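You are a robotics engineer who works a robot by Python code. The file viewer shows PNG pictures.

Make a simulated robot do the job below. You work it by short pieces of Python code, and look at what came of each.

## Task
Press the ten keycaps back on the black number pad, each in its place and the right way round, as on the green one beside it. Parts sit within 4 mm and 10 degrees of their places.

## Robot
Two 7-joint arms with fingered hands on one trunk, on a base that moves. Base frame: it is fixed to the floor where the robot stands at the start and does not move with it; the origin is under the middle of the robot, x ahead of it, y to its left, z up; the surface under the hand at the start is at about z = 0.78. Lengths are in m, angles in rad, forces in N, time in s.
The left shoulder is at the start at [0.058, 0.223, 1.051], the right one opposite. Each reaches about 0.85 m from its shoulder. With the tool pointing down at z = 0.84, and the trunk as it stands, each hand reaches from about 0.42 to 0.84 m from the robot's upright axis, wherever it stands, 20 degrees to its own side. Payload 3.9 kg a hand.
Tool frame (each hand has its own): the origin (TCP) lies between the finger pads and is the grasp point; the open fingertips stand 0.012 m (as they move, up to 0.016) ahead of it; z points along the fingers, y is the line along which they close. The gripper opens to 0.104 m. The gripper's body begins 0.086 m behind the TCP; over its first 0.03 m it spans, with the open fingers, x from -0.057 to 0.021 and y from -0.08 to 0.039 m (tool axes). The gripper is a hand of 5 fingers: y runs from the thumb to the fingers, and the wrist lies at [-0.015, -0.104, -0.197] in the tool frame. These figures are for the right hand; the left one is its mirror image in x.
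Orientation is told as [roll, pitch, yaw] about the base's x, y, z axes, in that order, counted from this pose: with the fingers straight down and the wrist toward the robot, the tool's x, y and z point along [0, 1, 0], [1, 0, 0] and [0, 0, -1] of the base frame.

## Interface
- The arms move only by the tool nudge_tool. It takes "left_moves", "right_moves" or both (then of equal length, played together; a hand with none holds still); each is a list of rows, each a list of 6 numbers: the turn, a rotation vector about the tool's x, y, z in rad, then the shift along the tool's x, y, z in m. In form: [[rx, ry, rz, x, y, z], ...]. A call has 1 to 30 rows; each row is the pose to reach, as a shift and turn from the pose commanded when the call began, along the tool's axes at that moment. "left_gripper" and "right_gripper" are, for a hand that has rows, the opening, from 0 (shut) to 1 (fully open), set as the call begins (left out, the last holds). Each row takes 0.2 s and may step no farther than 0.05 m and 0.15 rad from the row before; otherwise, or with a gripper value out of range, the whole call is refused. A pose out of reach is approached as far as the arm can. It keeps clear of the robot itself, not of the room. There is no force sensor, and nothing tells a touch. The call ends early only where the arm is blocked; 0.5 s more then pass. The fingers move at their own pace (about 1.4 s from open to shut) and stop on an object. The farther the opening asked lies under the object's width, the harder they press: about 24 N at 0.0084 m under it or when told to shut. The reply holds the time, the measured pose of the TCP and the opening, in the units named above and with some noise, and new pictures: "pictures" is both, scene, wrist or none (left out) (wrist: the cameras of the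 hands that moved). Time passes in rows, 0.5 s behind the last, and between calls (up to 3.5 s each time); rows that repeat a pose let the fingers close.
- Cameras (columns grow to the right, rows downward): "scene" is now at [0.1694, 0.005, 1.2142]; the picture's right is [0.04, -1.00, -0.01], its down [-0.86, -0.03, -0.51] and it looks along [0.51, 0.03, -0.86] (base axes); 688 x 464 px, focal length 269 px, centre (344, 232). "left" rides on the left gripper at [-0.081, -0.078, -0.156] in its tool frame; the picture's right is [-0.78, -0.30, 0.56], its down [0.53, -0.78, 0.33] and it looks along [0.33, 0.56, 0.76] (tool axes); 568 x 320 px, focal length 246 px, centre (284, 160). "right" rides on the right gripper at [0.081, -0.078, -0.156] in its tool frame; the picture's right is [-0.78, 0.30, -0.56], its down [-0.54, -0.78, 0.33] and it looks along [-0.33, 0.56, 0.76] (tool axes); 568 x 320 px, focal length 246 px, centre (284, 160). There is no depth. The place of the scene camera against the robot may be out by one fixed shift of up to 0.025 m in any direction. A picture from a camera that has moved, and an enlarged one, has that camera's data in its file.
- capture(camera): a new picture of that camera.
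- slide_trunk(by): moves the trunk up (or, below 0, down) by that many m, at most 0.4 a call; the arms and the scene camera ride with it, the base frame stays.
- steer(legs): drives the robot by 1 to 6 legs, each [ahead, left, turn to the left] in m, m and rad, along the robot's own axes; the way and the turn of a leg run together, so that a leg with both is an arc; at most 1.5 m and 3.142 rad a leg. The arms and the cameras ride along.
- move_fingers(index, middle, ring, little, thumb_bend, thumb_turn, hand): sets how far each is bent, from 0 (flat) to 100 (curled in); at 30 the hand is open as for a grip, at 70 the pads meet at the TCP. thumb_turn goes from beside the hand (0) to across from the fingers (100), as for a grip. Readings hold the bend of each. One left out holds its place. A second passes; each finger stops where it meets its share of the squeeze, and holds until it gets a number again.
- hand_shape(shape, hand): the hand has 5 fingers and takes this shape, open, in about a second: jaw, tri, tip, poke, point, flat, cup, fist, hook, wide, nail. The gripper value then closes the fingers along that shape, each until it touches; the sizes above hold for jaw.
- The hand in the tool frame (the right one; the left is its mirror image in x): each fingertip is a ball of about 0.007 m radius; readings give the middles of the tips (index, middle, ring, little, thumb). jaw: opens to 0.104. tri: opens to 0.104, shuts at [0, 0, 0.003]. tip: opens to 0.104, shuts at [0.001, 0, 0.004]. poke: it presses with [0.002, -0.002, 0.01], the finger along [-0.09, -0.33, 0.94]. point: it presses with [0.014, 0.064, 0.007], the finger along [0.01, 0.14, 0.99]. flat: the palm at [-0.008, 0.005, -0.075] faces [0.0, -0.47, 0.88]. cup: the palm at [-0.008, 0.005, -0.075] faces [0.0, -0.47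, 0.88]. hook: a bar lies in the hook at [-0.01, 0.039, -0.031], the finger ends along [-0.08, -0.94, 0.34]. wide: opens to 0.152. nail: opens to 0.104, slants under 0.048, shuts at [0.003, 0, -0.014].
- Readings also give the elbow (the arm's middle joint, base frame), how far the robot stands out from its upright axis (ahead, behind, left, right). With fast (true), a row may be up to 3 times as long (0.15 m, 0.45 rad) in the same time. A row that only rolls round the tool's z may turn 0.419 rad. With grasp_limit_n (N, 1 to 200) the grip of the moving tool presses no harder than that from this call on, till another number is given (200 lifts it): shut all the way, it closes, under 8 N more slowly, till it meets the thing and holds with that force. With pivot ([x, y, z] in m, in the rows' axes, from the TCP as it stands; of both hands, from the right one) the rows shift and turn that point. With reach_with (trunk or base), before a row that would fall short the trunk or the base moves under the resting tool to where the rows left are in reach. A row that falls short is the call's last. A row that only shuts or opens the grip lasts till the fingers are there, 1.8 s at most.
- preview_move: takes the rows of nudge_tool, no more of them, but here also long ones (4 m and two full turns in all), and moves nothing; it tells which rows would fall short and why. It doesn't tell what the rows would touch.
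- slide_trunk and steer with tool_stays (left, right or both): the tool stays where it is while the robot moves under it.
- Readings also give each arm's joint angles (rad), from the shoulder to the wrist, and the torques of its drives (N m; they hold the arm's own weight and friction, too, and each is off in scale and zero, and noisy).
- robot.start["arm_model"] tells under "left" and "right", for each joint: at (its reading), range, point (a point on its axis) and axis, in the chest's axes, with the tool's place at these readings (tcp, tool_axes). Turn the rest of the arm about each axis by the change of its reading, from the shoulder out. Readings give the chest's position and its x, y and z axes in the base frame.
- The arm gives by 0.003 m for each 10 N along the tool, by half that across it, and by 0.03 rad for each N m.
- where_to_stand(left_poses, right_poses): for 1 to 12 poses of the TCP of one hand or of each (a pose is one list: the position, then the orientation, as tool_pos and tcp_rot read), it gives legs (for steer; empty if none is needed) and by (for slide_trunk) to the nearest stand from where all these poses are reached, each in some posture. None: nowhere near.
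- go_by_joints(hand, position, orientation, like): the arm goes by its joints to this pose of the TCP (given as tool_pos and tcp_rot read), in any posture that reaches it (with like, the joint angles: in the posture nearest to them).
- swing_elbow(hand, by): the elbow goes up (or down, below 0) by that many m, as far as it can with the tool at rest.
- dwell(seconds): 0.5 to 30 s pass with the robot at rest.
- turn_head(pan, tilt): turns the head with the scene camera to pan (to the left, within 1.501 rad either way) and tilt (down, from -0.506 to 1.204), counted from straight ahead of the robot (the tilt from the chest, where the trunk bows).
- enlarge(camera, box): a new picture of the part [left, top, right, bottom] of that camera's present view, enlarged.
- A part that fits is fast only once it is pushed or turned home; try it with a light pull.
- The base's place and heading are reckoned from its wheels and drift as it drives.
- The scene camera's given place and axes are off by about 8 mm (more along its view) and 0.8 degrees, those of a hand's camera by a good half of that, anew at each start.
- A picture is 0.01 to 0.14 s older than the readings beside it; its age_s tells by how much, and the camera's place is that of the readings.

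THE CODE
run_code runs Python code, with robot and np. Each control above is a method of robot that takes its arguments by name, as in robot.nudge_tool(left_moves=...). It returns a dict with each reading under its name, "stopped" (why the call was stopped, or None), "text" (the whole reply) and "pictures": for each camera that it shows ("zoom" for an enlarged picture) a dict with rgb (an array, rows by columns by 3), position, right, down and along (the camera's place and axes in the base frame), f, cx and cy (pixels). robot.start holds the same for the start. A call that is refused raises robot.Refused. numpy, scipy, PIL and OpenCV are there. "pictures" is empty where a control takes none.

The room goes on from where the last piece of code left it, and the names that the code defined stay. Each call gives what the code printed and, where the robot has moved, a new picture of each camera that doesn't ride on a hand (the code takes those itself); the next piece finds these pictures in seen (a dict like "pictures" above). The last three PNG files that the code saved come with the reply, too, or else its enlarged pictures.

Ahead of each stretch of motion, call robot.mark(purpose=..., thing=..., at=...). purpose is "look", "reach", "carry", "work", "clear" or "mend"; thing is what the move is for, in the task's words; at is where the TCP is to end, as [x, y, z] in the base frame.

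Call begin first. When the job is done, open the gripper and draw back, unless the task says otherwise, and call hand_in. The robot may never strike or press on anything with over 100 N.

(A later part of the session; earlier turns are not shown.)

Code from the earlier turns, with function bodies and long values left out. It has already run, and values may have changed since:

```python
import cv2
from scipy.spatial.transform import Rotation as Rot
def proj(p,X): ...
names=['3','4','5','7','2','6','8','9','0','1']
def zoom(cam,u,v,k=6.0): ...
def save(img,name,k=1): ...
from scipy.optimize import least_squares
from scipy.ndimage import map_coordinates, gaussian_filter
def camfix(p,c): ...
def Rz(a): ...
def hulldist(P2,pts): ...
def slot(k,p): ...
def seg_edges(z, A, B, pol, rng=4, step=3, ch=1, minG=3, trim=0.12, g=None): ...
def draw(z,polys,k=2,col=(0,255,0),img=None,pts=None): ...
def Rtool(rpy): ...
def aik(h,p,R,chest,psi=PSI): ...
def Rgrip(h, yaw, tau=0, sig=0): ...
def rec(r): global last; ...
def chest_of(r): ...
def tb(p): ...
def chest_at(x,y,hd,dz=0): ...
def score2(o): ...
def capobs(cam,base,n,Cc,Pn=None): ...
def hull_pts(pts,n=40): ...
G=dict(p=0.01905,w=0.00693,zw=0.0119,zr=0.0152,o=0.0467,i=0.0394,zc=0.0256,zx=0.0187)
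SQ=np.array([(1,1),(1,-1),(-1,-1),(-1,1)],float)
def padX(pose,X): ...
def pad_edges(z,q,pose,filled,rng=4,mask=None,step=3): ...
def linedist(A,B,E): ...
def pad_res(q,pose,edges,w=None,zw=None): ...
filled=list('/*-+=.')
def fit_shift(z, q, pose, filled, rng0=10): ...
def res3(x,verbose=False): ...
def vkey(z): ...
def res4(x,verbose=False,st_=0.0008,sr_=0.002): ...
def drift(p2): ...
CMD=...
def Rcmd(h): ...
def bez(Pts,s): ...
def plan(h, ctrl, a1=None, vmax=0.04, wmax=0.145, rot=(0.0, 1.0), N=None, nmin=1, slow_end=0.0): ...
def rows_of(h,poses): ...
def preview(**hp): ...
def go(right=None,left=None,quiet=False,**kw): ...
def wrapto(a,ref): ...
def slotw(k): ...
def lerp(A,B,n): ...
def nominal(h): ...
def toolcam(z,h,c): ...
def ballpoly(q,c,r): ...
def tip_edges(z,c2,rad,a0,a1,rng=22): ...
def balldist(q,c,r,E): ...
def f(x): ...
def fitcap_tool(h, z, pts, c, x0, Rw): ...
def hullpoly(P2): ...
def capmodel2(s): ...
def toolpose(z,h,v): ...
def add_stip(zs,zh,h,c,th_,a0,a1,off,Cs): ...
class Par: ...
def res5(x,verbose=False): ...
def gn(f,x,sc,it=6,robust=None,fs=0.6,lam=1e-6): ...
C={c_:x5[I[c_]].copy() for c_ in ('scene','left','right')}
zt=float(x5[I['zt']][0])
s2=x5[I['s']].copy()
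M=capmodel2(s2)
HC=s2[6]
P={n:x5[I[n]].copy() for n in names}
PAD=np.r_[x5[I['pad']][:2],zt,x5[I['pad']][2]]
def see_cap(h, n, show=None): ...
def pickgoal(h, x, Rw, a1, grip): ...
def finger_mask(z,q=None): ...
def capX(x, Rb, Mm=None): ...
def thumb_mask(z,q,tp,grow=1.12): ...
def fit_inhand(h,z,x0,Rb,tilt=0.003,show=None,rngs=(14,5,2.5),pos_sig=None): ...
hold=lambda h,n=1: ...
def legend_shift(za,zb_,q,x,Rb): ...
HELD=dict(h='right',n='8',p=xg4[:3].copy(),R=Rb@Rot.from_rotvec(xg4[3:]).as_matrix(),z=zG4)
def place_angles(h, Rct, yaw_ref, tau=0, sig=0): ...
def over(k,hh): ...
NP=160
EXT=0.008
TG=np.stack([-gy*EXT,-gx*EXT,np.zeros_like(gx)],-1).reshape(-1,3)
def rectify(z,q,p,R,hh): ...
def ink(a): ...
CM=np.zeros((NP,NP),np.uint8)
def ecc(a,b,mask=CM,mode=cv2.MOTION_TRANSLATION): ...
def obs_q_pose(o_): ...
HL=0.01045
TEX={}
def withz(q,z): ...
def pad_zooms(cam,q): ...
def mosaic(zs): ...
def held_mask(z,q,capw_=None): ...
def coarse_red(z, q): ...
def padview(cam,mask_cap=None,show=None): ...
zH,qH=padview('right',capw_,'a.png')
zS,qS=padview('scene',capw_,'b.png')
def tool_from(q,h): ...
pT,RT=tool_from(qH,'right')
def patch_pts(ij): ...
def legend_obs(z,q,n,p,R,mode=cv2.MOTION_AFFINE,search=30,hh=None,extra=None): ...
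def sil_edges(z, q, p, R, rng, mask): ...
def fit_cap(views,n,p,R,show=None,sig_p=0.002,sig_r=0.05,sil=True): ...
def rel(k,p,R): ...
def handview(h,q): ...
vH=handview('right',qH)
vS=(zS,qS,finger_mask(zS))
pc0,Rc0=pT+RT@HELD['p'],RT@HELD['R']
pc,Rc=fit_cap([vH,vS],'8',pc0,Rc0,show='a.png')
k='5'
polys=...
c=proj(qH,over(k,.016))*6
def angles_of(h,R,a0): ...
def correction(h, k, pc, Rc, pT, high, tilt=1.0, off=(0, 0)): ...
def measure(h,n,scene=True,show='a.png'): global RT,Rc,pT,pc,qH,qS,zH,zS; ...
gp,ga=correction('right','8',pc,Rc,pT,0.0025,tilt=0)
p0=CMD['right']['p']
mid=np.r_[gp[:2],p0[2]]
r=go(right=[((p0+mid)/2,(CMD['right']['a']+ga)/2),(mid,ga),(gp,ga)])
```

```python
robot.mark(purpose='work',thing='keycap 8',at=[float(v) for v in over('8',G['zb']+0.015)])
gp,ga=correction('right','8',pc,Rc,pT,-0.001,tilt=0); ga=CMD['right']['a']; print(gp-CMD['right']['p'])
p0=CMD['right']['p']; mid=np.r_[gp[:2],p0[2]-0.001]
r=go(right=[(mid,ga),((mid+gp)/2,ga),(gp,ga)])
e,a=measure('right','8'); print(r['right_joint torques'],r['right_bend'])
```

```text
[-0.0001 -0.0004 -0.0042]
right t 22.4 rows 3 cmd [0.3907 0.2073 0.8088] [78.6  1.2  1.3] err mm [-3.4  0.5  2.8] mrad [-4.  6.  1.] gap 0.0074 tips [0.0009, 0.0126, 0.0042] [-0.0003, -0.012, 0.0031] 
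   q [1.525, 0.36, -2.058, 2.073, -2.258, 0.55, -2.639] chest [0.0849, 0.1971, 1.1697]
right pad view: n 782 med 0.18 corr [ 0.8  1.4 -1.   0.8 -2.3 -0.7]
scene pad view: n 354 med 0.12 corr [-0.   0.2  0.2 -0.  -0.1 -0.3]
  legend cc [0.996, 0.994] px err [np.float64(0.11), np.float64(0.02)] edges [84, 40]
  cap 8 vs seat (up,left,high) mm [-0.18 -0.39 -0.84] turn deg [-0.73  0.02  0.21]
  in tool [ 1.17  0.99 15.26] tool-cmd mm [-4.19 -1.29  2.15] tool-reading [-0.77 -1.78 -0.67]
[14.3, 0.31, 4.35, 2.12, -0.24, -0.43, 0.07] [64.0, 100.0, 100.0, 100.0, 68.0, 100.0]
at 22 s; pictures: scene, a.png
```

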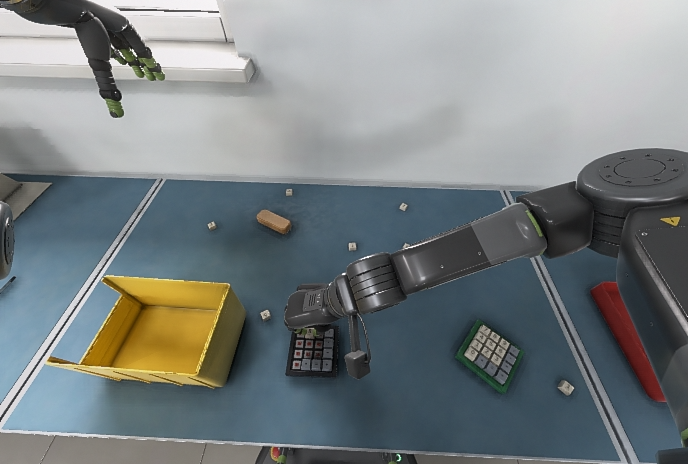

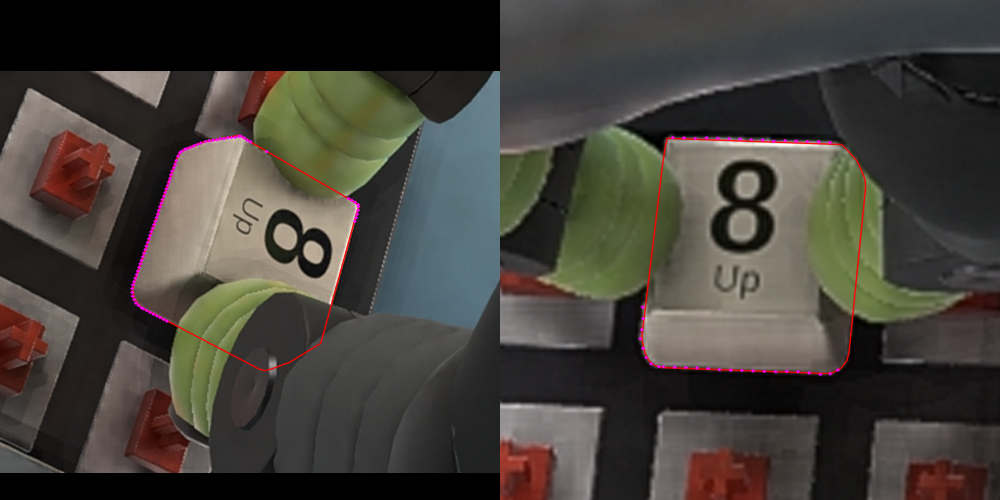

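```python
p0=CMD['right']['p']; ga=CMD['right']['a']; d=Rz(PAD[3])@[0.0002,0.0003,-0.0045]
r=go(right=[(p0+d*s_,ga) for s_ in (0.4,0.75,1)])
e,a=measure('right','8'); print(r['right_joint torques'],r['right_bend'])
save(zH['rgb'],'b.png',1.5)
```

```text
right t 23.3 rows 3 cmd [0.391  0.2076 0.8043] [78.6  1.2  1.3] err mm [-1.6 -0.3  4.3] mrad [-2.  5. -0.] gap 0.0077 tips [0.0009, 0.013, 0.0037] [0.0015, -0.0115, 0.0037] 
   q [1.52, 0.356, -2.059, 2.065, -2.262, 0.546, -2.641] chest [0.0845, 0.1969, 1.1698]
right pad view: n 776 med 0.18 corr [-1.4  1.6 -1.   0.4 -2.2  0.5]
scene pad view: n 350 med 0.12 corr [ 0.   0.2  0.2 -0.1 -0.1 -0.2]
  legend cc [0.996, 0.993] px err [np.float64(0.07), np.float64(0.07)] edges [66, 41]
  cap 8 vs seat (up,left,high) mm [-0.06 -0.05 -3.  ] turn deg [-0.26  0.38  0.08]
  in tool [ 1.4   0.79 14.95] tool-cmd mm [-4.   -1.09  4.19] tool-reading [-2.43 -0.82 -0.13]
[14.08, -0.28, 3.62, 1.62, -0.2, -0.11, -0.01] [64.0, 100.0, 100.0, 100.0, 68.0, 100.0]
at 23 s; pictures: scene, a.png, b.png
```

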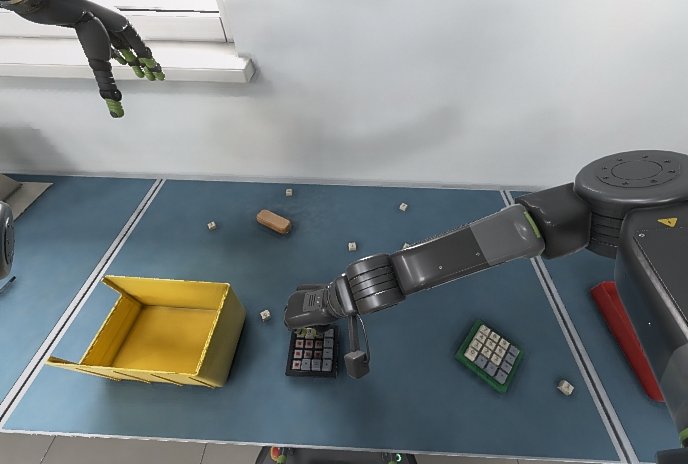

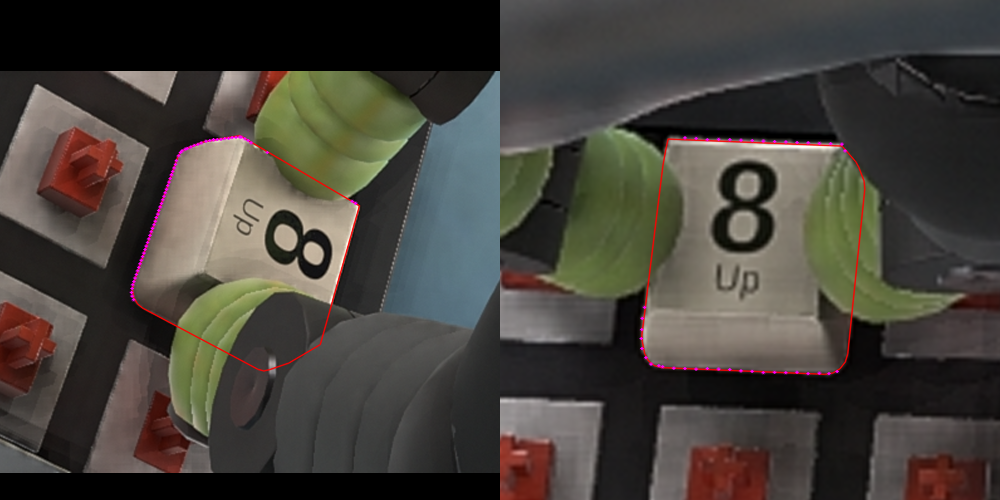

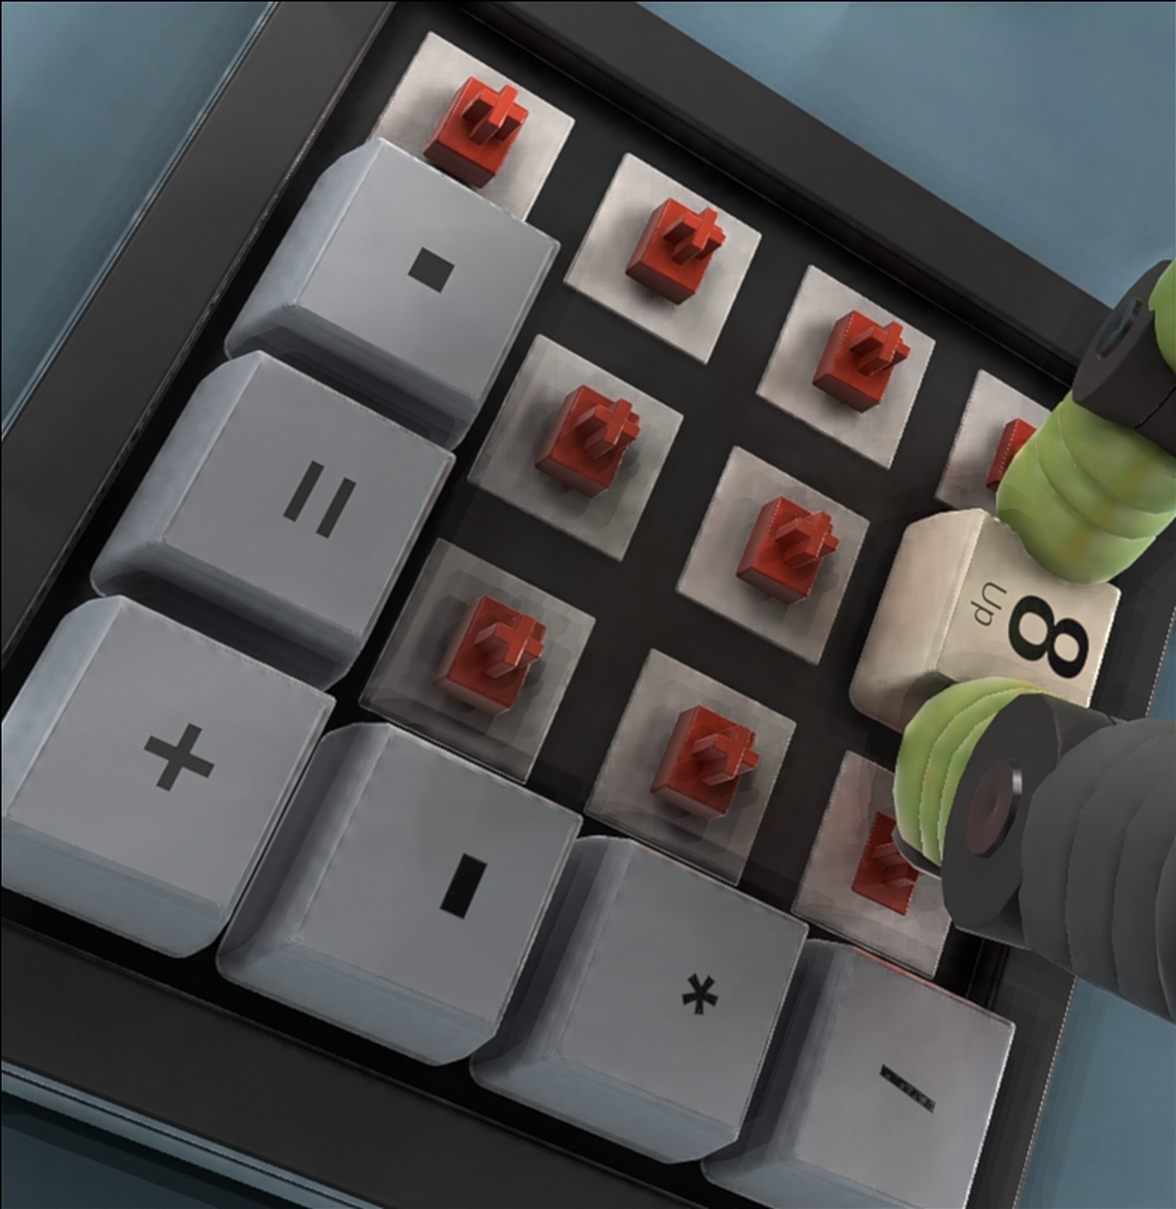

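```python
p0=CMD['right']['p']; ga=CMD['right']['a']; d=np.array([0,0,0.0068])
r=go(right=[(p0+d*s_,ga) for s_ in (0.4,0.75,1)])
e,a=measure('right','8'); print(r['right_joint torques'],r['right_bend'])
```

```text
right t 24.5 rows 3 cmd [0.391  0.2076 0.8111] [78.6  1.2  1.3] err mm [-3.5 -1.5  1.1] mrad [-3.  9. -0.] gap 0.0089 tips [0.0001, 0.013, 0.0053] [0.0015, -0.0115, 0.0037] 
   q [1.531, 0.36, -2.056, 2.075, -2.253, 0.552, -2.639] chest [0.0851, 0.1971, 1.1697]
right pad view: n 782 med 0.18 corr [ 0.2  0.6 -1.3  1.  -2.5 -0. ]
scene pad view: n 356 med 0.16 corr [-0.1  0.3  0.2 -0.  -0.3 -0.5]
  legend cc [0.995, 0.994] px err [np.float64(0.12), np.float64(0.06)] edges [73, 42]
  cap 8 vs seat (up,left,high) mm [-0.2  -0.21  0.17] turn deg [-0.26  0.33 -0.21]
  in tool [ 1.18  0.83 15.63] tool-cmd mm [-4.39 -1.22  1.24] tool-reading [-0.92  0.26  0.12]
[16.25, 0.48, 5.12, 2.88, -0.15, -0.8, 0.06] [64.0, 100.0, 100.0, 100.0, 68.0, 100.0]
at 25 s; pictures: scene, a.png
```

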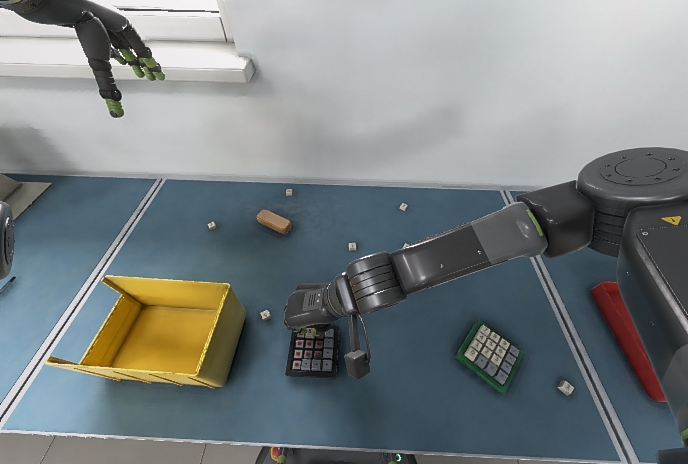

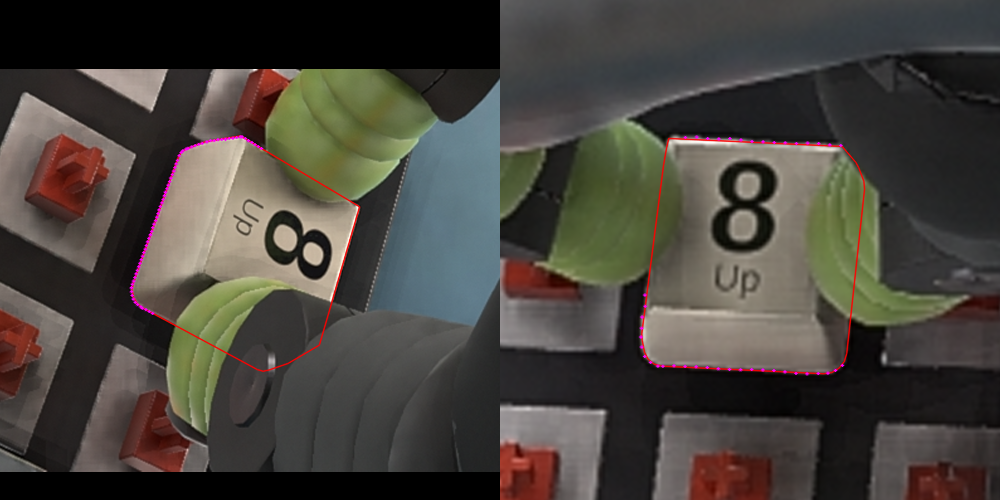

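```python
p0=CMD['right']['p']; ga=CMD['right']['a']; d=np.array([0,0,0.0013])
r=go(right=[(p0+d,ga)])
e,a=measure('right','8'); print(r['right_joint torques'],r['right_bend'])
```

```text
right t 25.9 rows 1 cmd [0.391  0.2076 0.8124] [78.6  1.2  1.3] err mm [-3.1 -0.9  1.2] mrad [-3.  9. -0.] gap 0.0095 tips [0.0024, 0.0091, 0.0031] [0.0015, -0.0064, 0.0021] 
   q [1.534, 0.36, -2.054, 2.077, -2.25, 0.553, -2.639] chest [0.0849, 0.197, 1.1697]
right pad view: n 811 med 0.14 corr [-0.3  0.7 -0.7  3.4 -3.8 -5. ]
scene pad view: n 365 med 0.27 corr [-0.1  0.4  0.1 -0.1 -0.6 -0.9]
  legend cc [None, None] px err [None, None] edges [8, 4]
  cap 8 vs seat (up,left,high) mm [-0.03  7.6   3.05] turn deg [-1.43  1.    7.33]
  in tool [ 0.99  8.34 14.86] tool-cmd mm [-4.6  -0.84  1.92] tool-reading [-1.54  0.04  0.71]
[14.9, 0.19, 4.98, 2.26, -0.33, -0.69, 0.01] [70.0, 95.0, 96.0, 97.0, 68.0, 100.0]
at 26 s; pictures: scene, a.png
```

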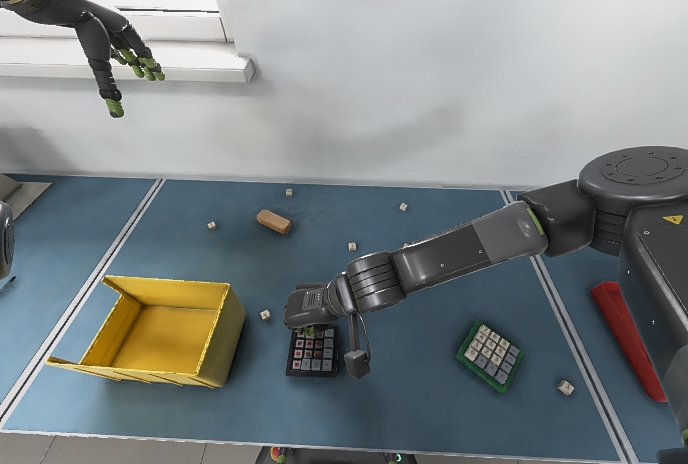

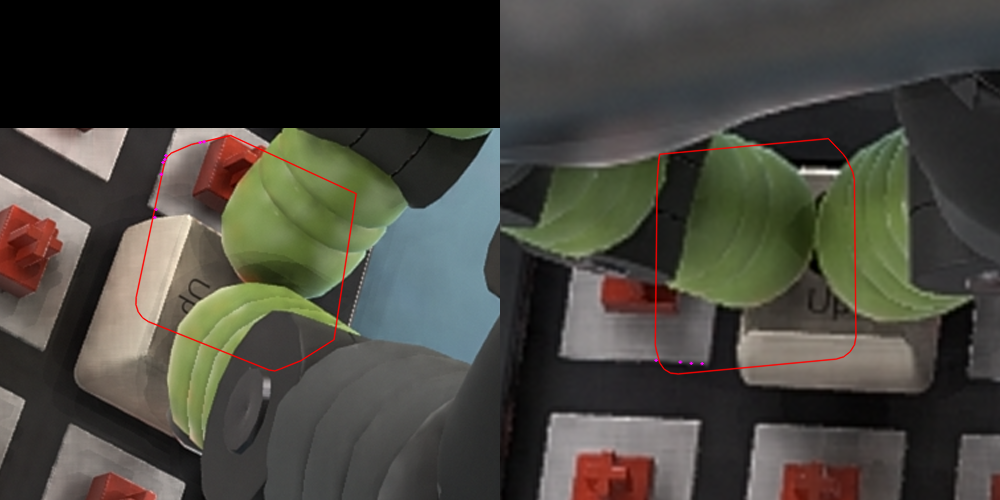

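```python
p0=CMD['right']['p']; ga=CMD['right']['a']; Z=np.array([0,0,1.])
r=go(right=[(p0-Z*0.002,ga),(p0-Z*0.0038,ga),(p0-Z*0.0038,ga),(p0,ga),(p0+Z*0.005,ga),(p0+Z*0.010,ga)])
robot.mark(purpose='clear',thing='keycap 8',at=[float(v) for v in p0+Z*0.03])
r=go(right=plan('right',[p0+Z*0.03],vmax=0.015),right_gripper=0.30)
def check_seat(h,keys,show='a.png',scene=True):
    global zH,qH,zS,qS
    zH,qH=padview(h); views=[(zH,qH,finger_mask(zH))]
    if scene: zS,qS=padview('scene'); views.append((zS,qS,finger_mask(zS)))
    for k in keys:
        p,R=fit_cap(views,k,over(k,G['zb']),Rz(PAD[3]),show=show); e,a=rel(k,p,R)
    return e,a
filled.append('8'); check_seat('right','8'); save(zH['rgb'],'b.png',1.2); save(zS['rgb'],'c.png',1.5)
```

```text
right t 27.7 rows 6 cmd [0.391  0.2076 0.8224] [78.6  1.2  1.3] err mm [-1.9  0.7  0.5] mrad [-3.  9. -0.] gap 0.0023 tips [0.0005, 0.0077, 0.0036] [0.0001, -0.0055, 0.0017] 
   q [1.559, 0.363, -2.047, 2.094, -2.225, 0.559, -2.641] chest [0.085, 0.1971, 1.1697]
right t 28.6 rows 3 cmd [0.391  0.2076 0.8424] [78.6  1.2  1.3] err mm [-3.9  0.4  0.6] mrad [-3.  9. -0.] gap 0.0314 tips [-0.0007, 0.0232, 0.0037] [-0.0002, -0.0238, 0.0026] 
   q [1.606, 0.361, -2.04, 2.119, -2.183, 0.56, -2.632] chest [0.0853, 0.1974, 1.1724]
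right pad view: n 843 med 0.13 corr [ 0.1  0.5 -1.2  2.9 -2.3 -4.9]
scene pad view: n 401 med 0.24 corr [-0.1  0.4 -0.  -0.1 -0.6 -1. ]
  legend cc [0.999, 0.993] px err [np.float64(0.16), np.float64(0.19)] edges [168, 78]
  cap 8 vs seat (up,left,high) mm [-0.29 -0.28  0.5 ] turn deg [-0.08  0.12 -0.06]
at 29 s; pictures: scene, a.png, b.png, c.png
```

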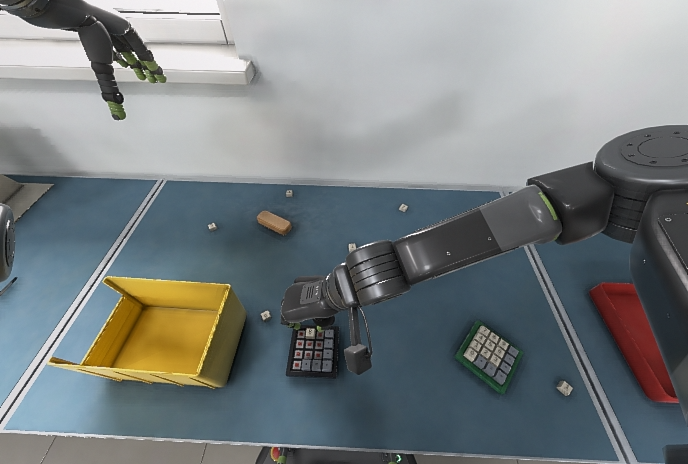

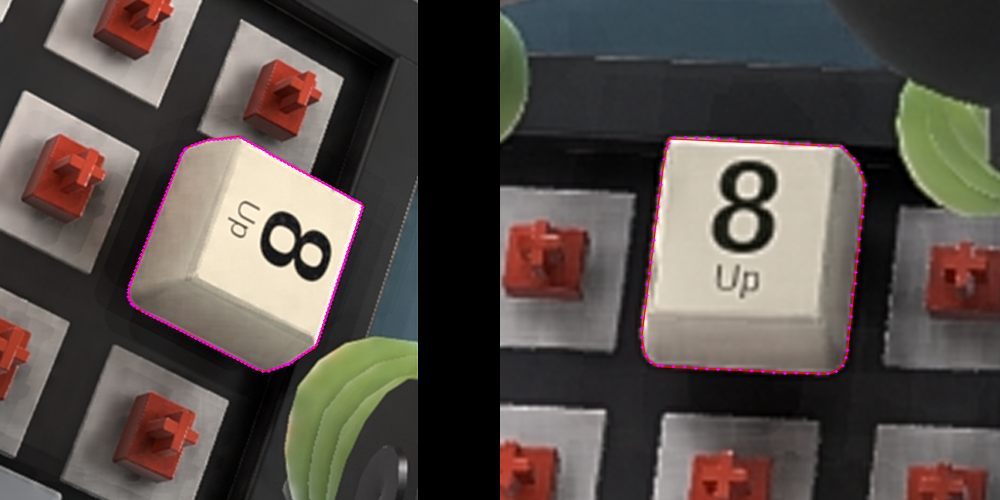

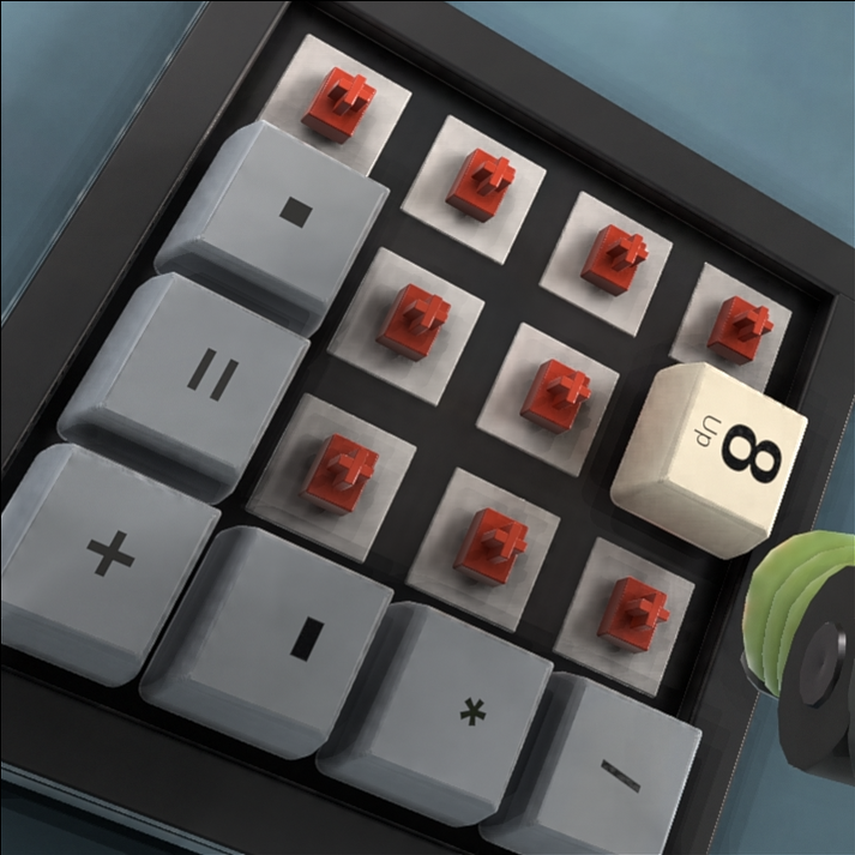

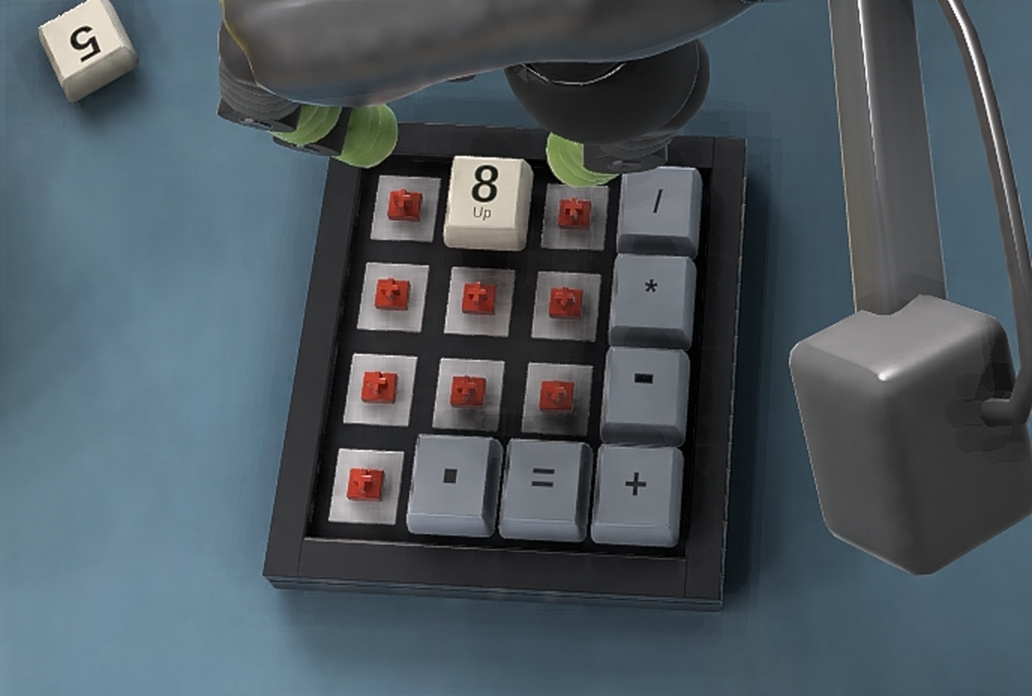

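```python
def update_pad(z):
    global PAD
    q=camfix(z,C['scene']+np.array([0,0.0002,0.00015,-0.0001,-0.0001,-0.0002])); q1=dict(q); d=coarse_red(z,q); q1['cx']+=d[0]; q1['cy']+=d[1]
    ed=pad_edges(z,q1,PAD,filled,5,mask=held_mask(z,q)); P0=PAD.copy()
    for rng in (3,2.5,0):
        f=lambda x:pad_res(q,P0+[x[0],x[1],0,x[2]],ed); x,_=gn(f,np.zeros(3),[.001,.001,.01],fs=0.2)
        if rng: ed=pad_edges(z,q,P0+[x[0],x[1],0,x[2]],filled,rng,mask=held_mask(z,q))
    PAD=P0+[x[0],x[1],0,x[2]]; print('pad moved mm',(x[:2]*1000).round(2),'deg',np.degrees(x[2]).round(2),'med',np.median(np.abs(f(x))).round(2))
update_pad(zS); check_seat('right','8')
def key_height(z,q,k,ref=None):
    # height of a key over the seat, taking it as centred: from the outline of its top edges
    gimg=gaussian_filter(z['rgb'][...,1].astype(float),0.7); out=[]
    X=lambda hh:padX(PAD,np.c_[slot(k,G['p'])+SQ*s2[9],np.full(4,G['zb']+HC+hh)])
    U=proj(q,X(0)); c=U.mean(0); dcam=Rz(PAD[3]).T@(q['position']-over(k,G['zc'])); ed=[]
    for i in range(4):
        if (SQ[i]+SQ[(i+1)%4])@dcam[:2]>-0.03: continue
        E=seg_edges(z,U[i],U[(i+1)%4],0,rng=4,step=2,g=gimg,minG=8)
        if len(E)>8: ed.append((i,E))
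    res_=[]
    for i,E in ed:
        f=lambda hh:np.median(linedist(proj(q,X(hh))[i],proj(q,X(hh))[(i+1)%4],E)); res_.append(round(float(-f(0)/(f(.001)-f(0))),2))
    return res_
for k in '8/*-+=.': print(k,key_height(zH,qH,k))
```

```text
pad moved mm [ 0.23 -0.19] deg -0.36 med 0.11
right pad view: n 843 med 0.15 corr [ 0.1  0.4 -1.1 -0.2 -0.6 -0.1]
scene pad view: n 403 med 0.1 corr [-0.   0.2  0.2 -0.1 -0.  -0.1]
  legend cc [0.999, 0.994] px err [np.float64(0.04), np.float64(0.05)] edges [168, 78]
  cap 8 vs seat (up,left,high) mm [-0.14 -0.13  0.1 ] turn deg [-0.18  0.25  0.01]
8 [-0.06, -0.1]
/ [-0.14, 0.03]
* [-0.11, -0.01]
- [0.03, -0.05]
+ [0.49, -0.03]
= [0.46, -0.2]
. [0.35, -0.26]
at 29 s; pictures: a.png
```

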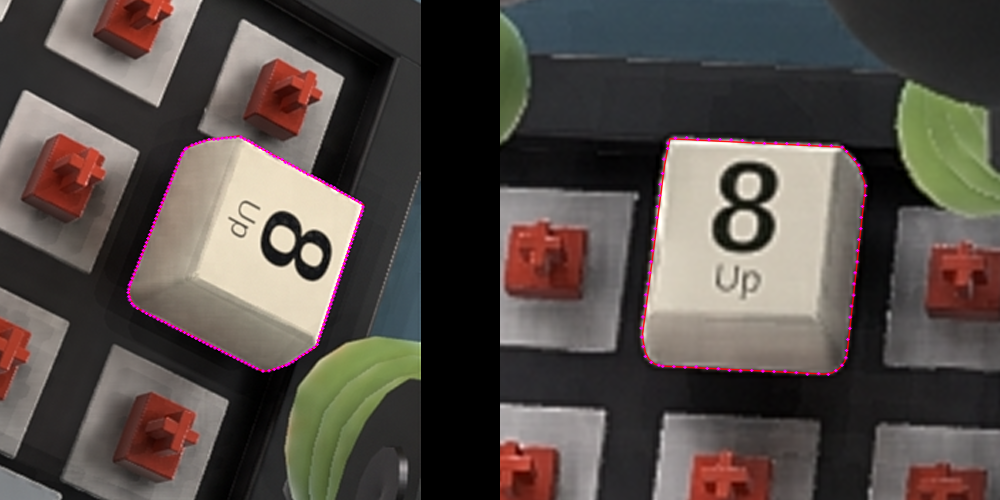

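```python
for k in '/*-+=.': TEX[k]=ink(rectify(zH,qH,over(k,G['zb']),Rz(PAD[3]),HL))
D=np.radians
def at_cap(n,y,hh=0.014,tau=0,sig=0): return (np.r_[P[n][:2],zt+hh],np.array([D(y),D(tau),D(sig)]))
def at_slot(n,y,hh=0.028,tau=0,sig=0): return (over(n,hh),np.array([D(y),D(tau),D(sig)]))
def chain(h,poses,lift=0.07,n=None):
    cur=(CMD[h]['p'],CMD[h]['a']); out=[]
    for B in poses:
        k=n or max(2,int(np.ceil(abs(B[1][0]-cur[1][0])/D(50))))
        seg=lerp((np.r_[cur[0][:2],max(cur[0][2],zt+lift)],cur[1]),(np.r_[B[0][:2],zt+lift],B[1]),k)+[B]; out+=seg; cur=B
    return out
def pv(h,poses,**k):
    c=chain(h,poses,**k)
    try: t=preview(**{h:c})
    except Exception as e: t=str(e)
    print(len(c),t.split('\n'+h+' fingertips')[0][:700])
print({n:round(float(np.degrees(P[n][2])),1) for n in names},np.degrees(PAD[3]))
pv('right',[at_cap('0',-90.8),at_slot('0',-189.5)])
pv('right',[at_cap('0',-90.8),at_slot('0',-189.5),at_cap('1',33),at_slot('1',80.5)])
pv('right',[at_cap('0',-90.8),at_slot('0',-189.5),at_cap('1',-327),at_slot('1',-279.5)])
pv('right',[at_cap('0',-90.8),at_slot('0',-189.5),at_cap('1',-237),at_slot('1',-189.5)])
pv('right',[at_cap('1',33),at_slot('1',80.5)])
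pv('right',[at_cap('2',-43.5),at_slot('2',-189.5)])
pv('left',[at_cap('7',-1),at_slot('7',-189.5)])
pv('left',[at_cap('3',116.7),at_slot('3',80.5)])
pv('left',[at_cap('3',-63.3),at_slot('3',-99.5)])
pv('left',[at_cap('4',-2.3),at_slot('4',80.5)])
```

```text
{'3': 26.8, '4': -92.4, '5': 205.9, '7': 179.0, '2': 136.6, '6': 142.9, '8': 185.1, '9': 163.5, '0': 89.1, '1': -56.9} -9.49773955372618
8 every row is in reach
17 right hand would fall short: row 11, 12, 13, 14, 15, 16, 17 (row 11: joint 4 at its end (1 is at the shoulder); short by 0.05 m and 0.384 rad; another posture of the arm reaches the last pose; with reach_with the robot looks for a place from which the rows are in reach)
15 right hand would fall short: row 10, 11, 12, 13, 14, 15 (row 10: joint 4 at its end (1 is at the shoulder); short by 0.083 m and 2.688 rad; another posture of the arm reaches the last pose; with reach_with the robot looks for a place from which the rows are in reach)
14 every row is in reach
6 right hand would fall short: row 2, 3, 4, 5 (row 2: joint 4, 7 at its end (1 is at the shoulder); short by 0.23 m and 0.367 rad; another posture of the arm reaches the last pose; with reach_with the robot looks for a place from which the rows are in reach)
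8 every row is in reach
8 every row is in reach
7 left hand would fall short: row 5, 6, 7 (row 5: joint 6, 7 at its end (1 is at the shoulder); short by 0.055 m and 0.087 rad; the last pose is in reach with the trunk moved by -0.1 m; with reach_with the robot looks for a place from which the rows are in reach)
6 every row is in reach
6 left hand would fall short: row 5, 6 (row 5: the arm would meet the other arm; short by 0.138 m and 0.454 rad; the last pose is in reach with the trunk moved by -0.1 m; with reach_with the robot looks for a place from which the rows are in reach)
at 29 s; pictures: scene
```

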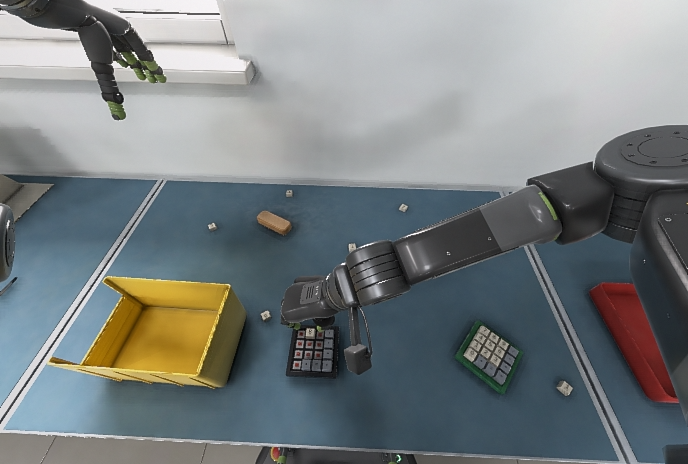

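```python
def via(x,y,yaw,z=0.87): return (np.array([x,y,z]),np.array([D(yaw),0,0]))
def pv2(h,poses):
    try: t=preview(**{h:poses})
    except Exception as e: t=str(e)
    print(len(poses),t.split('\n'+h+' fingertips')[0][:500])
pre=[via(.45,.1,30),via(.55,-.1,-30),at_cap('0',-90.8),via(.5,-.03,-140),at_slot('0',-189.5)]
pv2('right',pre+[via(.42,.15,-150),via(.48,.05,-100),via(.5,-.08,-50),via(.42,-.2,0),via(.3,-.25,25),at_cap('1',33),via(.35,-.2,40),via(.42,-.05,55),via(.4,.1,70),at_slot('1',80.5)])
pv2('right',[via(.42,.1,70),via(.42,-.05,55),via(.35,-.2,40),at_cap('1',33),via(.35,-.2,40),via(.42,-.05,55),via(.4,.1,70),at_slot('1',80.5)])
ch=chest_of(last)
for nm,p_,y in (('cap1',np.r_[P['1'][:2],.795],33),('cap1',np.r_[P['1'][:2],.795],123),('slot1',over('1',.03),80.5),('slot0',over('0',.03),170.5)):
    Q,El,Ec=aik('right',p_,Rgrip('right',D(y)),ch,np.radians(np.arange(-30,121,15.)))
    print(nm,y); print(np.c_[np.arange(-30,121,15),Q[1].round(2),El.round(2)])
```

```text
15 right hand would fall short: row 10, 14, 15 (row 10: joint 7 at its end (1 is at the shoulder); short by 0.051 m and 0.175 rad; another posture of the arm reaches the last pose; with reach_with the robot looks for a place from which the rows are in reach)
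8 right hand would fall short: row 2, 3, 4, 5, 6 (row 2: joint 3, 7 at its end (1 is at the shoulder); short by 0.039 m and 0.052 rad; another posture of the arm reaches the last pose; with reach_with the robot looks for a place from which the rows are in reach)
cap1 33
[[-30.     0.44  -0.06   1.44   2.09  -2.93   2.42   1.19   0.22  -0.05   0.87]
 [-15.     0.23  -0.02   1.28   2.09  -2.58   2.33   1.5    0.15  -0.05   0.85]
 [  0.     0.03   0.06   1.14   2.09  -2.32   2.18   1.73   0.08  -0.07   0.85]
 [ 15.    -0.17   0.16   1.02   2.09  -2.12   1.99   1.9    0.02  -0.09   0.86]
 [ 30.    -0.35   0.29   0.91   2.09  -1.97   1.79   2.01  -0.04  -0.12   0.88]
 [ 45.    -0.53   0.43   0.83   2.09  -1.84   1.56   2.08  -0.08  -0.15   0.92]
 [ 60.    -0.71   0.58   0.77   2.09  -1.73   1.34   2.13  -0.11  -0.19   0.97]
 [ 75.    -0.9    0.74   0.74   2.09  -1.62   1.1    2.16  -0.13  -0.23   1.02]
 [ 90.    -1.11   0.9    0.76   2.09  -1.5    0.87   2.16  -0.13  -0.26   1.08]
 [105.    -1.39   1.05   0.84   2.09  -1.35   0.64   2.11  -0.11  -0.29   1.14]
 [120.     4.48   1.18   1.07   2.09  -1.09   0.42   1.95  -0.07  -0.32   1.19]]
cap1 123
[[-30.     0.52  -0.05   1.06   1.83   2.24   2.56  -0.67   0.24  -0.06   0.88]
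 [-15.     0.35   0.06   0.89   1.83   2.69   2.69  -0.33   0.19  -0.08   0.87]
 [  0.     0.21   0.2    0.74   1.83  -2.98   2.73   0.19   0.14  -0.12   0.86]
 [ 15.     0.08   0.35   0.61   1.83  -2.43   2.63   0.63   0.09  -0.16   0.87]
 [ 30.    -0.04   0.52   0.49   1.83  -2.08   2.47   0.87   0.05  -0.2    0.89]
 [ 45.    -0.14   0.7    0.38   1.83  -1.85   2.27   0.99   0.03  -0.24   0.93]
 [ 60.    -0.23   0.89   0.27   1.83  -1.67   2.06   1.04   0.01  -0.28   0.97]
 [ 75.    -0.31   1.09   0.17   1.83  -1.52   1.84   1.04   0.01  -0.31   1.03]
 [ 90.    -0.37   1.29   0.06   1.83  -1.37   1.63   1.01   0.02  -0.34   1.08]
 [105.    -0.31   1.49  -0.17   1.83  -1.22   1.42   0.95   0.04  -0.35   1.14]
 [120.     2.4    1.45  -3.05   1.83  -1.05   1.23   0.86   0.08  -0.36   1.19]]
slot1 80.5
[[-30.    -0.15  -0.45  -0.45   2.11  -3.02   1.87   1.98   0.07   0.12   0.88]
 [-15.    -0.04  -0.25  -0.56   2.11  -2.84   1.82   2.22   0.09   0.06   0.86]
 [  0.     0.09  -0.08  -0.68   2.11  -2.68   1.74   2.44   0.12   0.     0.85]
 [ 15.     0.24   0.08  -0.83   2.11  -2.54   1.62   2.64   0.16  -0.05   0.85]
 [ 30.     0.42   0.22  -1.     2.11  -2.43   1.47   2.83   0.2   -0.1    0.87]
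 [ 45.     0.62   0.32  -1.19   2.11  -2.34   1.31   3.     0.25  -0.14   0.91]
 [ 60.     0.84   0.38  -1.41   2.11  -2.29   1.14  -3.11   0.29  -0.17   0.96]
 [ 75.     1.08   0.39  -1.65   2.11  -2.26   0.96  -2.94   0.33  -0.18   1.01]
 [ 90.     1.31   0.35  -1.87   2.11  -2.27   0.78  -2.74   0.37  -0.17   1.07]
 [105.     1.52   0.26  -2.08   2.11  -2.35   0.6   -2.49   0.39  -0.15   1.13]
 [120.     1.71   0.13  -2.26   2.11  -2.55   0.45  -2.13   0.4   -0.11   1.19]]
slot0 170.5
[[-30.     0.13  -0.63  -0.46   1.6    2.97   2.51   0.61   0.16   0.16   0.92]
 [-15.     0.23  -0.48  -0.59   1.6   -2.88   2.5    0.94   0.18   0.12   0.89]
 [  0.     0.35  -0.34  -0.73   1.6   -2.49   2.41   1.22   0.21   0.07   0.89]
 [ 15.     0.49  -0.21  -0.88   1.6   -2.18   2.27   1.41   0.25   0.03   0.89]
 [ 30.     0.64  -0.11  -1.05   1.6   -1.94   2.1    1.52   0.28  -0.01   0.91]
 [ 45.     0.8   -0.03  -1.23   1.6   -1.74   1.92   1.57   0.32  -0.04   0.94]
 [ 60.     0.98   0.01  -1.42   1.6   -1.56   1.72   1.59   0.35  -0.06   0.98]
 [ 75.     1.16   0.02  -1.61   1.6   -1.38   1.53   1.57   0.38  -0.06   1.03]
 [ 90.     1.34  -0.    -1.8    1.6   -1.2    1.34   1.52   0.4   -0.06   1.08]
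 [105.     1.51  -0.06  -1.99   1.6   -1.     1.17   1.42   0.41  -0.04   1.13]
 [120.     1.67  -0.15  -2.16   1.6   -0.76   1.02   1.28   0.41  -0.02   1.18]]
at 29 s; pictures: scene
```

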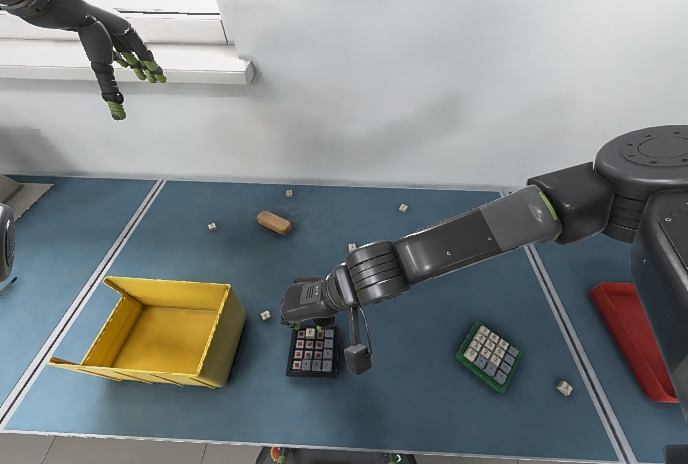

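```python
OFF={'right':np.array([-0.004,0.0003,0.0012]),'left':np.zeros(3)}
MID={'right':np.array([0.0004,0.0,0.00365]),'left':np.array([-0.0004,0.0,0.00365])}
def fl(v): return [float(x) for x in v]
def hover_pose(h,n,k,yaw_ref,tau=0,sig=0,up=0.016):
    a=np.array([wrapto(P[n][2]+k*np.pi/2,D(yaw_ref)),D(tau),D(sig)])
    return np.r_[P[n][:2],zt+0.0105+up]-Rgrip(h,*a)@MID[h]-OFF[h],a
def safe_go(right=None,left=None,**kw):
    hp={h:ps for h,ps in (('right',right),('left',left)) if ps}; n=max(len(p) for p in hp.values())
    t=preview(**{h:list(p)+[p[-1]]*(n-len(p)) for h,p in hp.items()})
    if not t.startswith('every row'): raise RuntimeError(t)
    return go(right=right,left=left,**kw)
def look_cap(h,n,show='a.png'):
    # cap on the table, possibly partly hidden by the fingers: outline + legend
    Rw=Rtool(last[h+'_tcp_rot']); pw=np.array(last[h+'_tool_pos']); p=Rw.T@(np.r_[P[n][:2],zt]-pw); R=Rw.T@Rz(P[n][2])
    u,v=proj(toolcam(dict(f=245.8,cx=284.,cy=160.),h,C[h]),p+R@[0,0,.005]); z=zoom(h,u,v); q=toolcam(z,h,C[h])
    lo=legend_obs(z,q,n,p,R,mode=cv2.MOTION_EUCLIDEAN,search=60); d=(lo[1]-proj(q,lo[0]@R.T+p)).mean(0); dist=(p-q['position'])@q['along']
    p1=p+(d[0]*q['right']+d[1]*q['down'])*dist/z['f']
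    x=fit_inhand(h,z,p1,R,tilt=0.003,show=show,rngs=(5,3,2.5)); R1_=R@Rot.from_rotvec(x[3:]).as_matrix()
    print('  expected',(p*1000).round(1),'legend cc',round(lo[2],3))
    return x[:3],R1_,Rw,z,q
def grip_goal(h,p,R,Rw,k,hm):
    # commanded pose with the middle of the pads hm over the cap's base, the pinch square to the cap
    a=CMD[h]['a'].copy(); up=Rcmd(h)@R[:,0]; a[0]=wrapto(np.arctan2(up[1],up[0])+k*np.pi/2,a[0])
    R1_=Rgrip(h,*a)@Rcmd(h).T@Rw
    return CMD[h]['p']+Rw@p+[0,0,hm]-R1_@MID[h],a
def grip_state(h,p,R):
    e=R.T@(MID[h]-p); print('  pads middle in cap axes mm',(e*1000).round(2)); return e
hp_,ha=hover_pose('right','0',2,-90); p0=CMD['right']['p']
ps=plan('right',[p0+[0.05,-0.08,0.05],hp_+[-0.02,0.05,0.09],hp_],ha,rot=(0,0.92)); print(len(ps))
robot.mark(purpose='reach',thing='keycap 0',at=fl(np.r_[P['0'][:2],zt+0.014]))
r=safe_go(right=ps)
p,R,Rw,z,q=look_cap('right','0'); grip_state('right',p,R)
```

```text
23
right t 34.4 rows 23 cmd [ 0.6337 -0.2778  0.8093] [-90.9   0.    0. ] err mm [-2.9 -1.1  3.2] mrad [-4.  8. -4.] gap 0.0318 tips [-0.0007, 0.0232, 0.0037] [-0.0002, -0.0238, 0.0026] 
   q [1.354, 0.571, -1.627, 0.997, -2.265, 1.525, -1.169] chest [0.0852, 0.1957, 1.1714]
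in tool mm [-0.89 -0.44 32.04] turn deg (cap axes) [-0.04  0.02 -0.28] n 169 med 0.12
  expected [-0.5 -1.5 32.1] legend cc 0.997
  pads middle in cap axes mm [-0.34 -1.54 28.38]
at 34 s; pictures: scene, a.png
```

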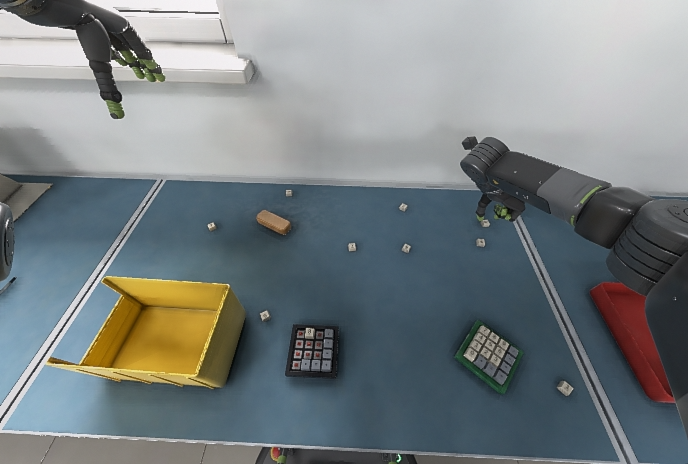

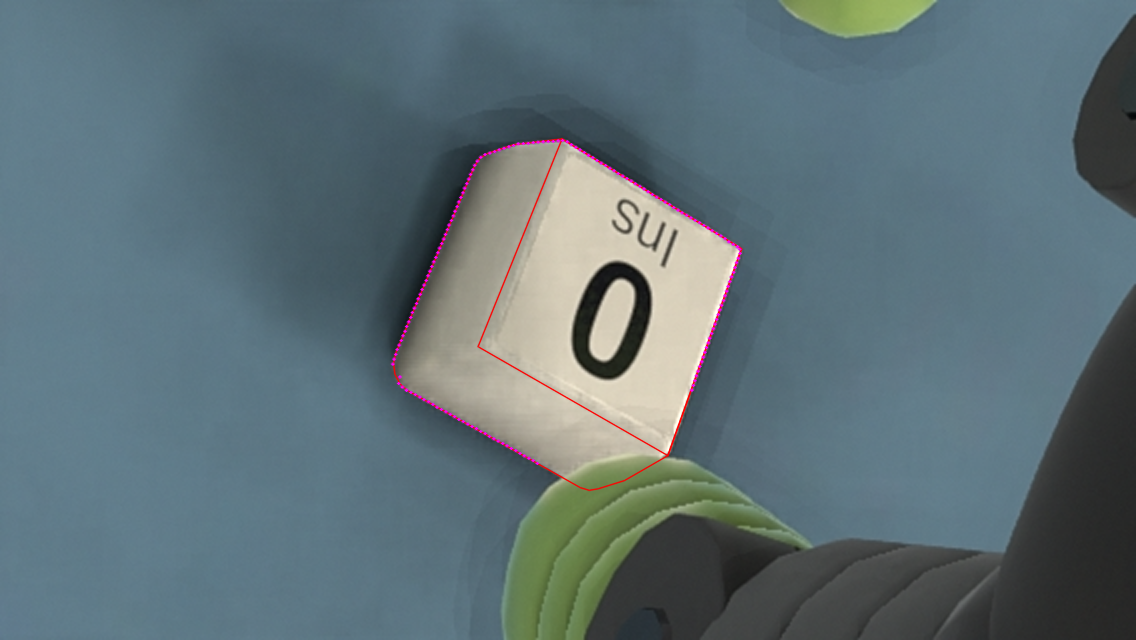

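```python
def newtex(n,z,q,p,R):
    T=ink(rectify(z,q,p,R,HL)); m=np.zeros((NP,NP),np.float32); m[14:-12,20:-20]=1; TEX[n]=T*m
CM[:]=0; CM[14:-12,20:-20]=255
newtex('0',z,q,p,R)
gp,ga=grip_goal('right',p,R,Rw,2,0.0100)
r=go(right=plan('right',[gp+[0,0,0.010],gp],ga,vmax=0.010,rot=(0,0.6),nmin=3))
p,R,Rw,z,q=look_cap('right','0'); e=grip_state('right',p,R)
```

```text
right t 35.5 rows 4 cmd [ 0.6321 -0.2774  0.7909] [-90.9   0.    0. ] err mm [-2.2 -0.4  1.5] mrad [-4.  6. -3.] gap 0.0318 tips [-0.0007, 0.0232, 0.0037] [-0.0002, -0.0238, 0.0026] 
   q [1.325, 0.555, -1.634, 0.967, -2.272, 1.491, -1.159] chest [0.0852, 0.1956, 1.1714]
in tool mm [ 0.75  0.12 12.79] turn deg (cap axes) [-0.05  0.04 -0.2 ] n 193 med 0.13
  expected [ 0.2 -0.4 12. ] legend cc 0.997
  pads middle in cap axes mm [0.15 0.29 9.14]
at 36 s; pictures: scene, a.png
```

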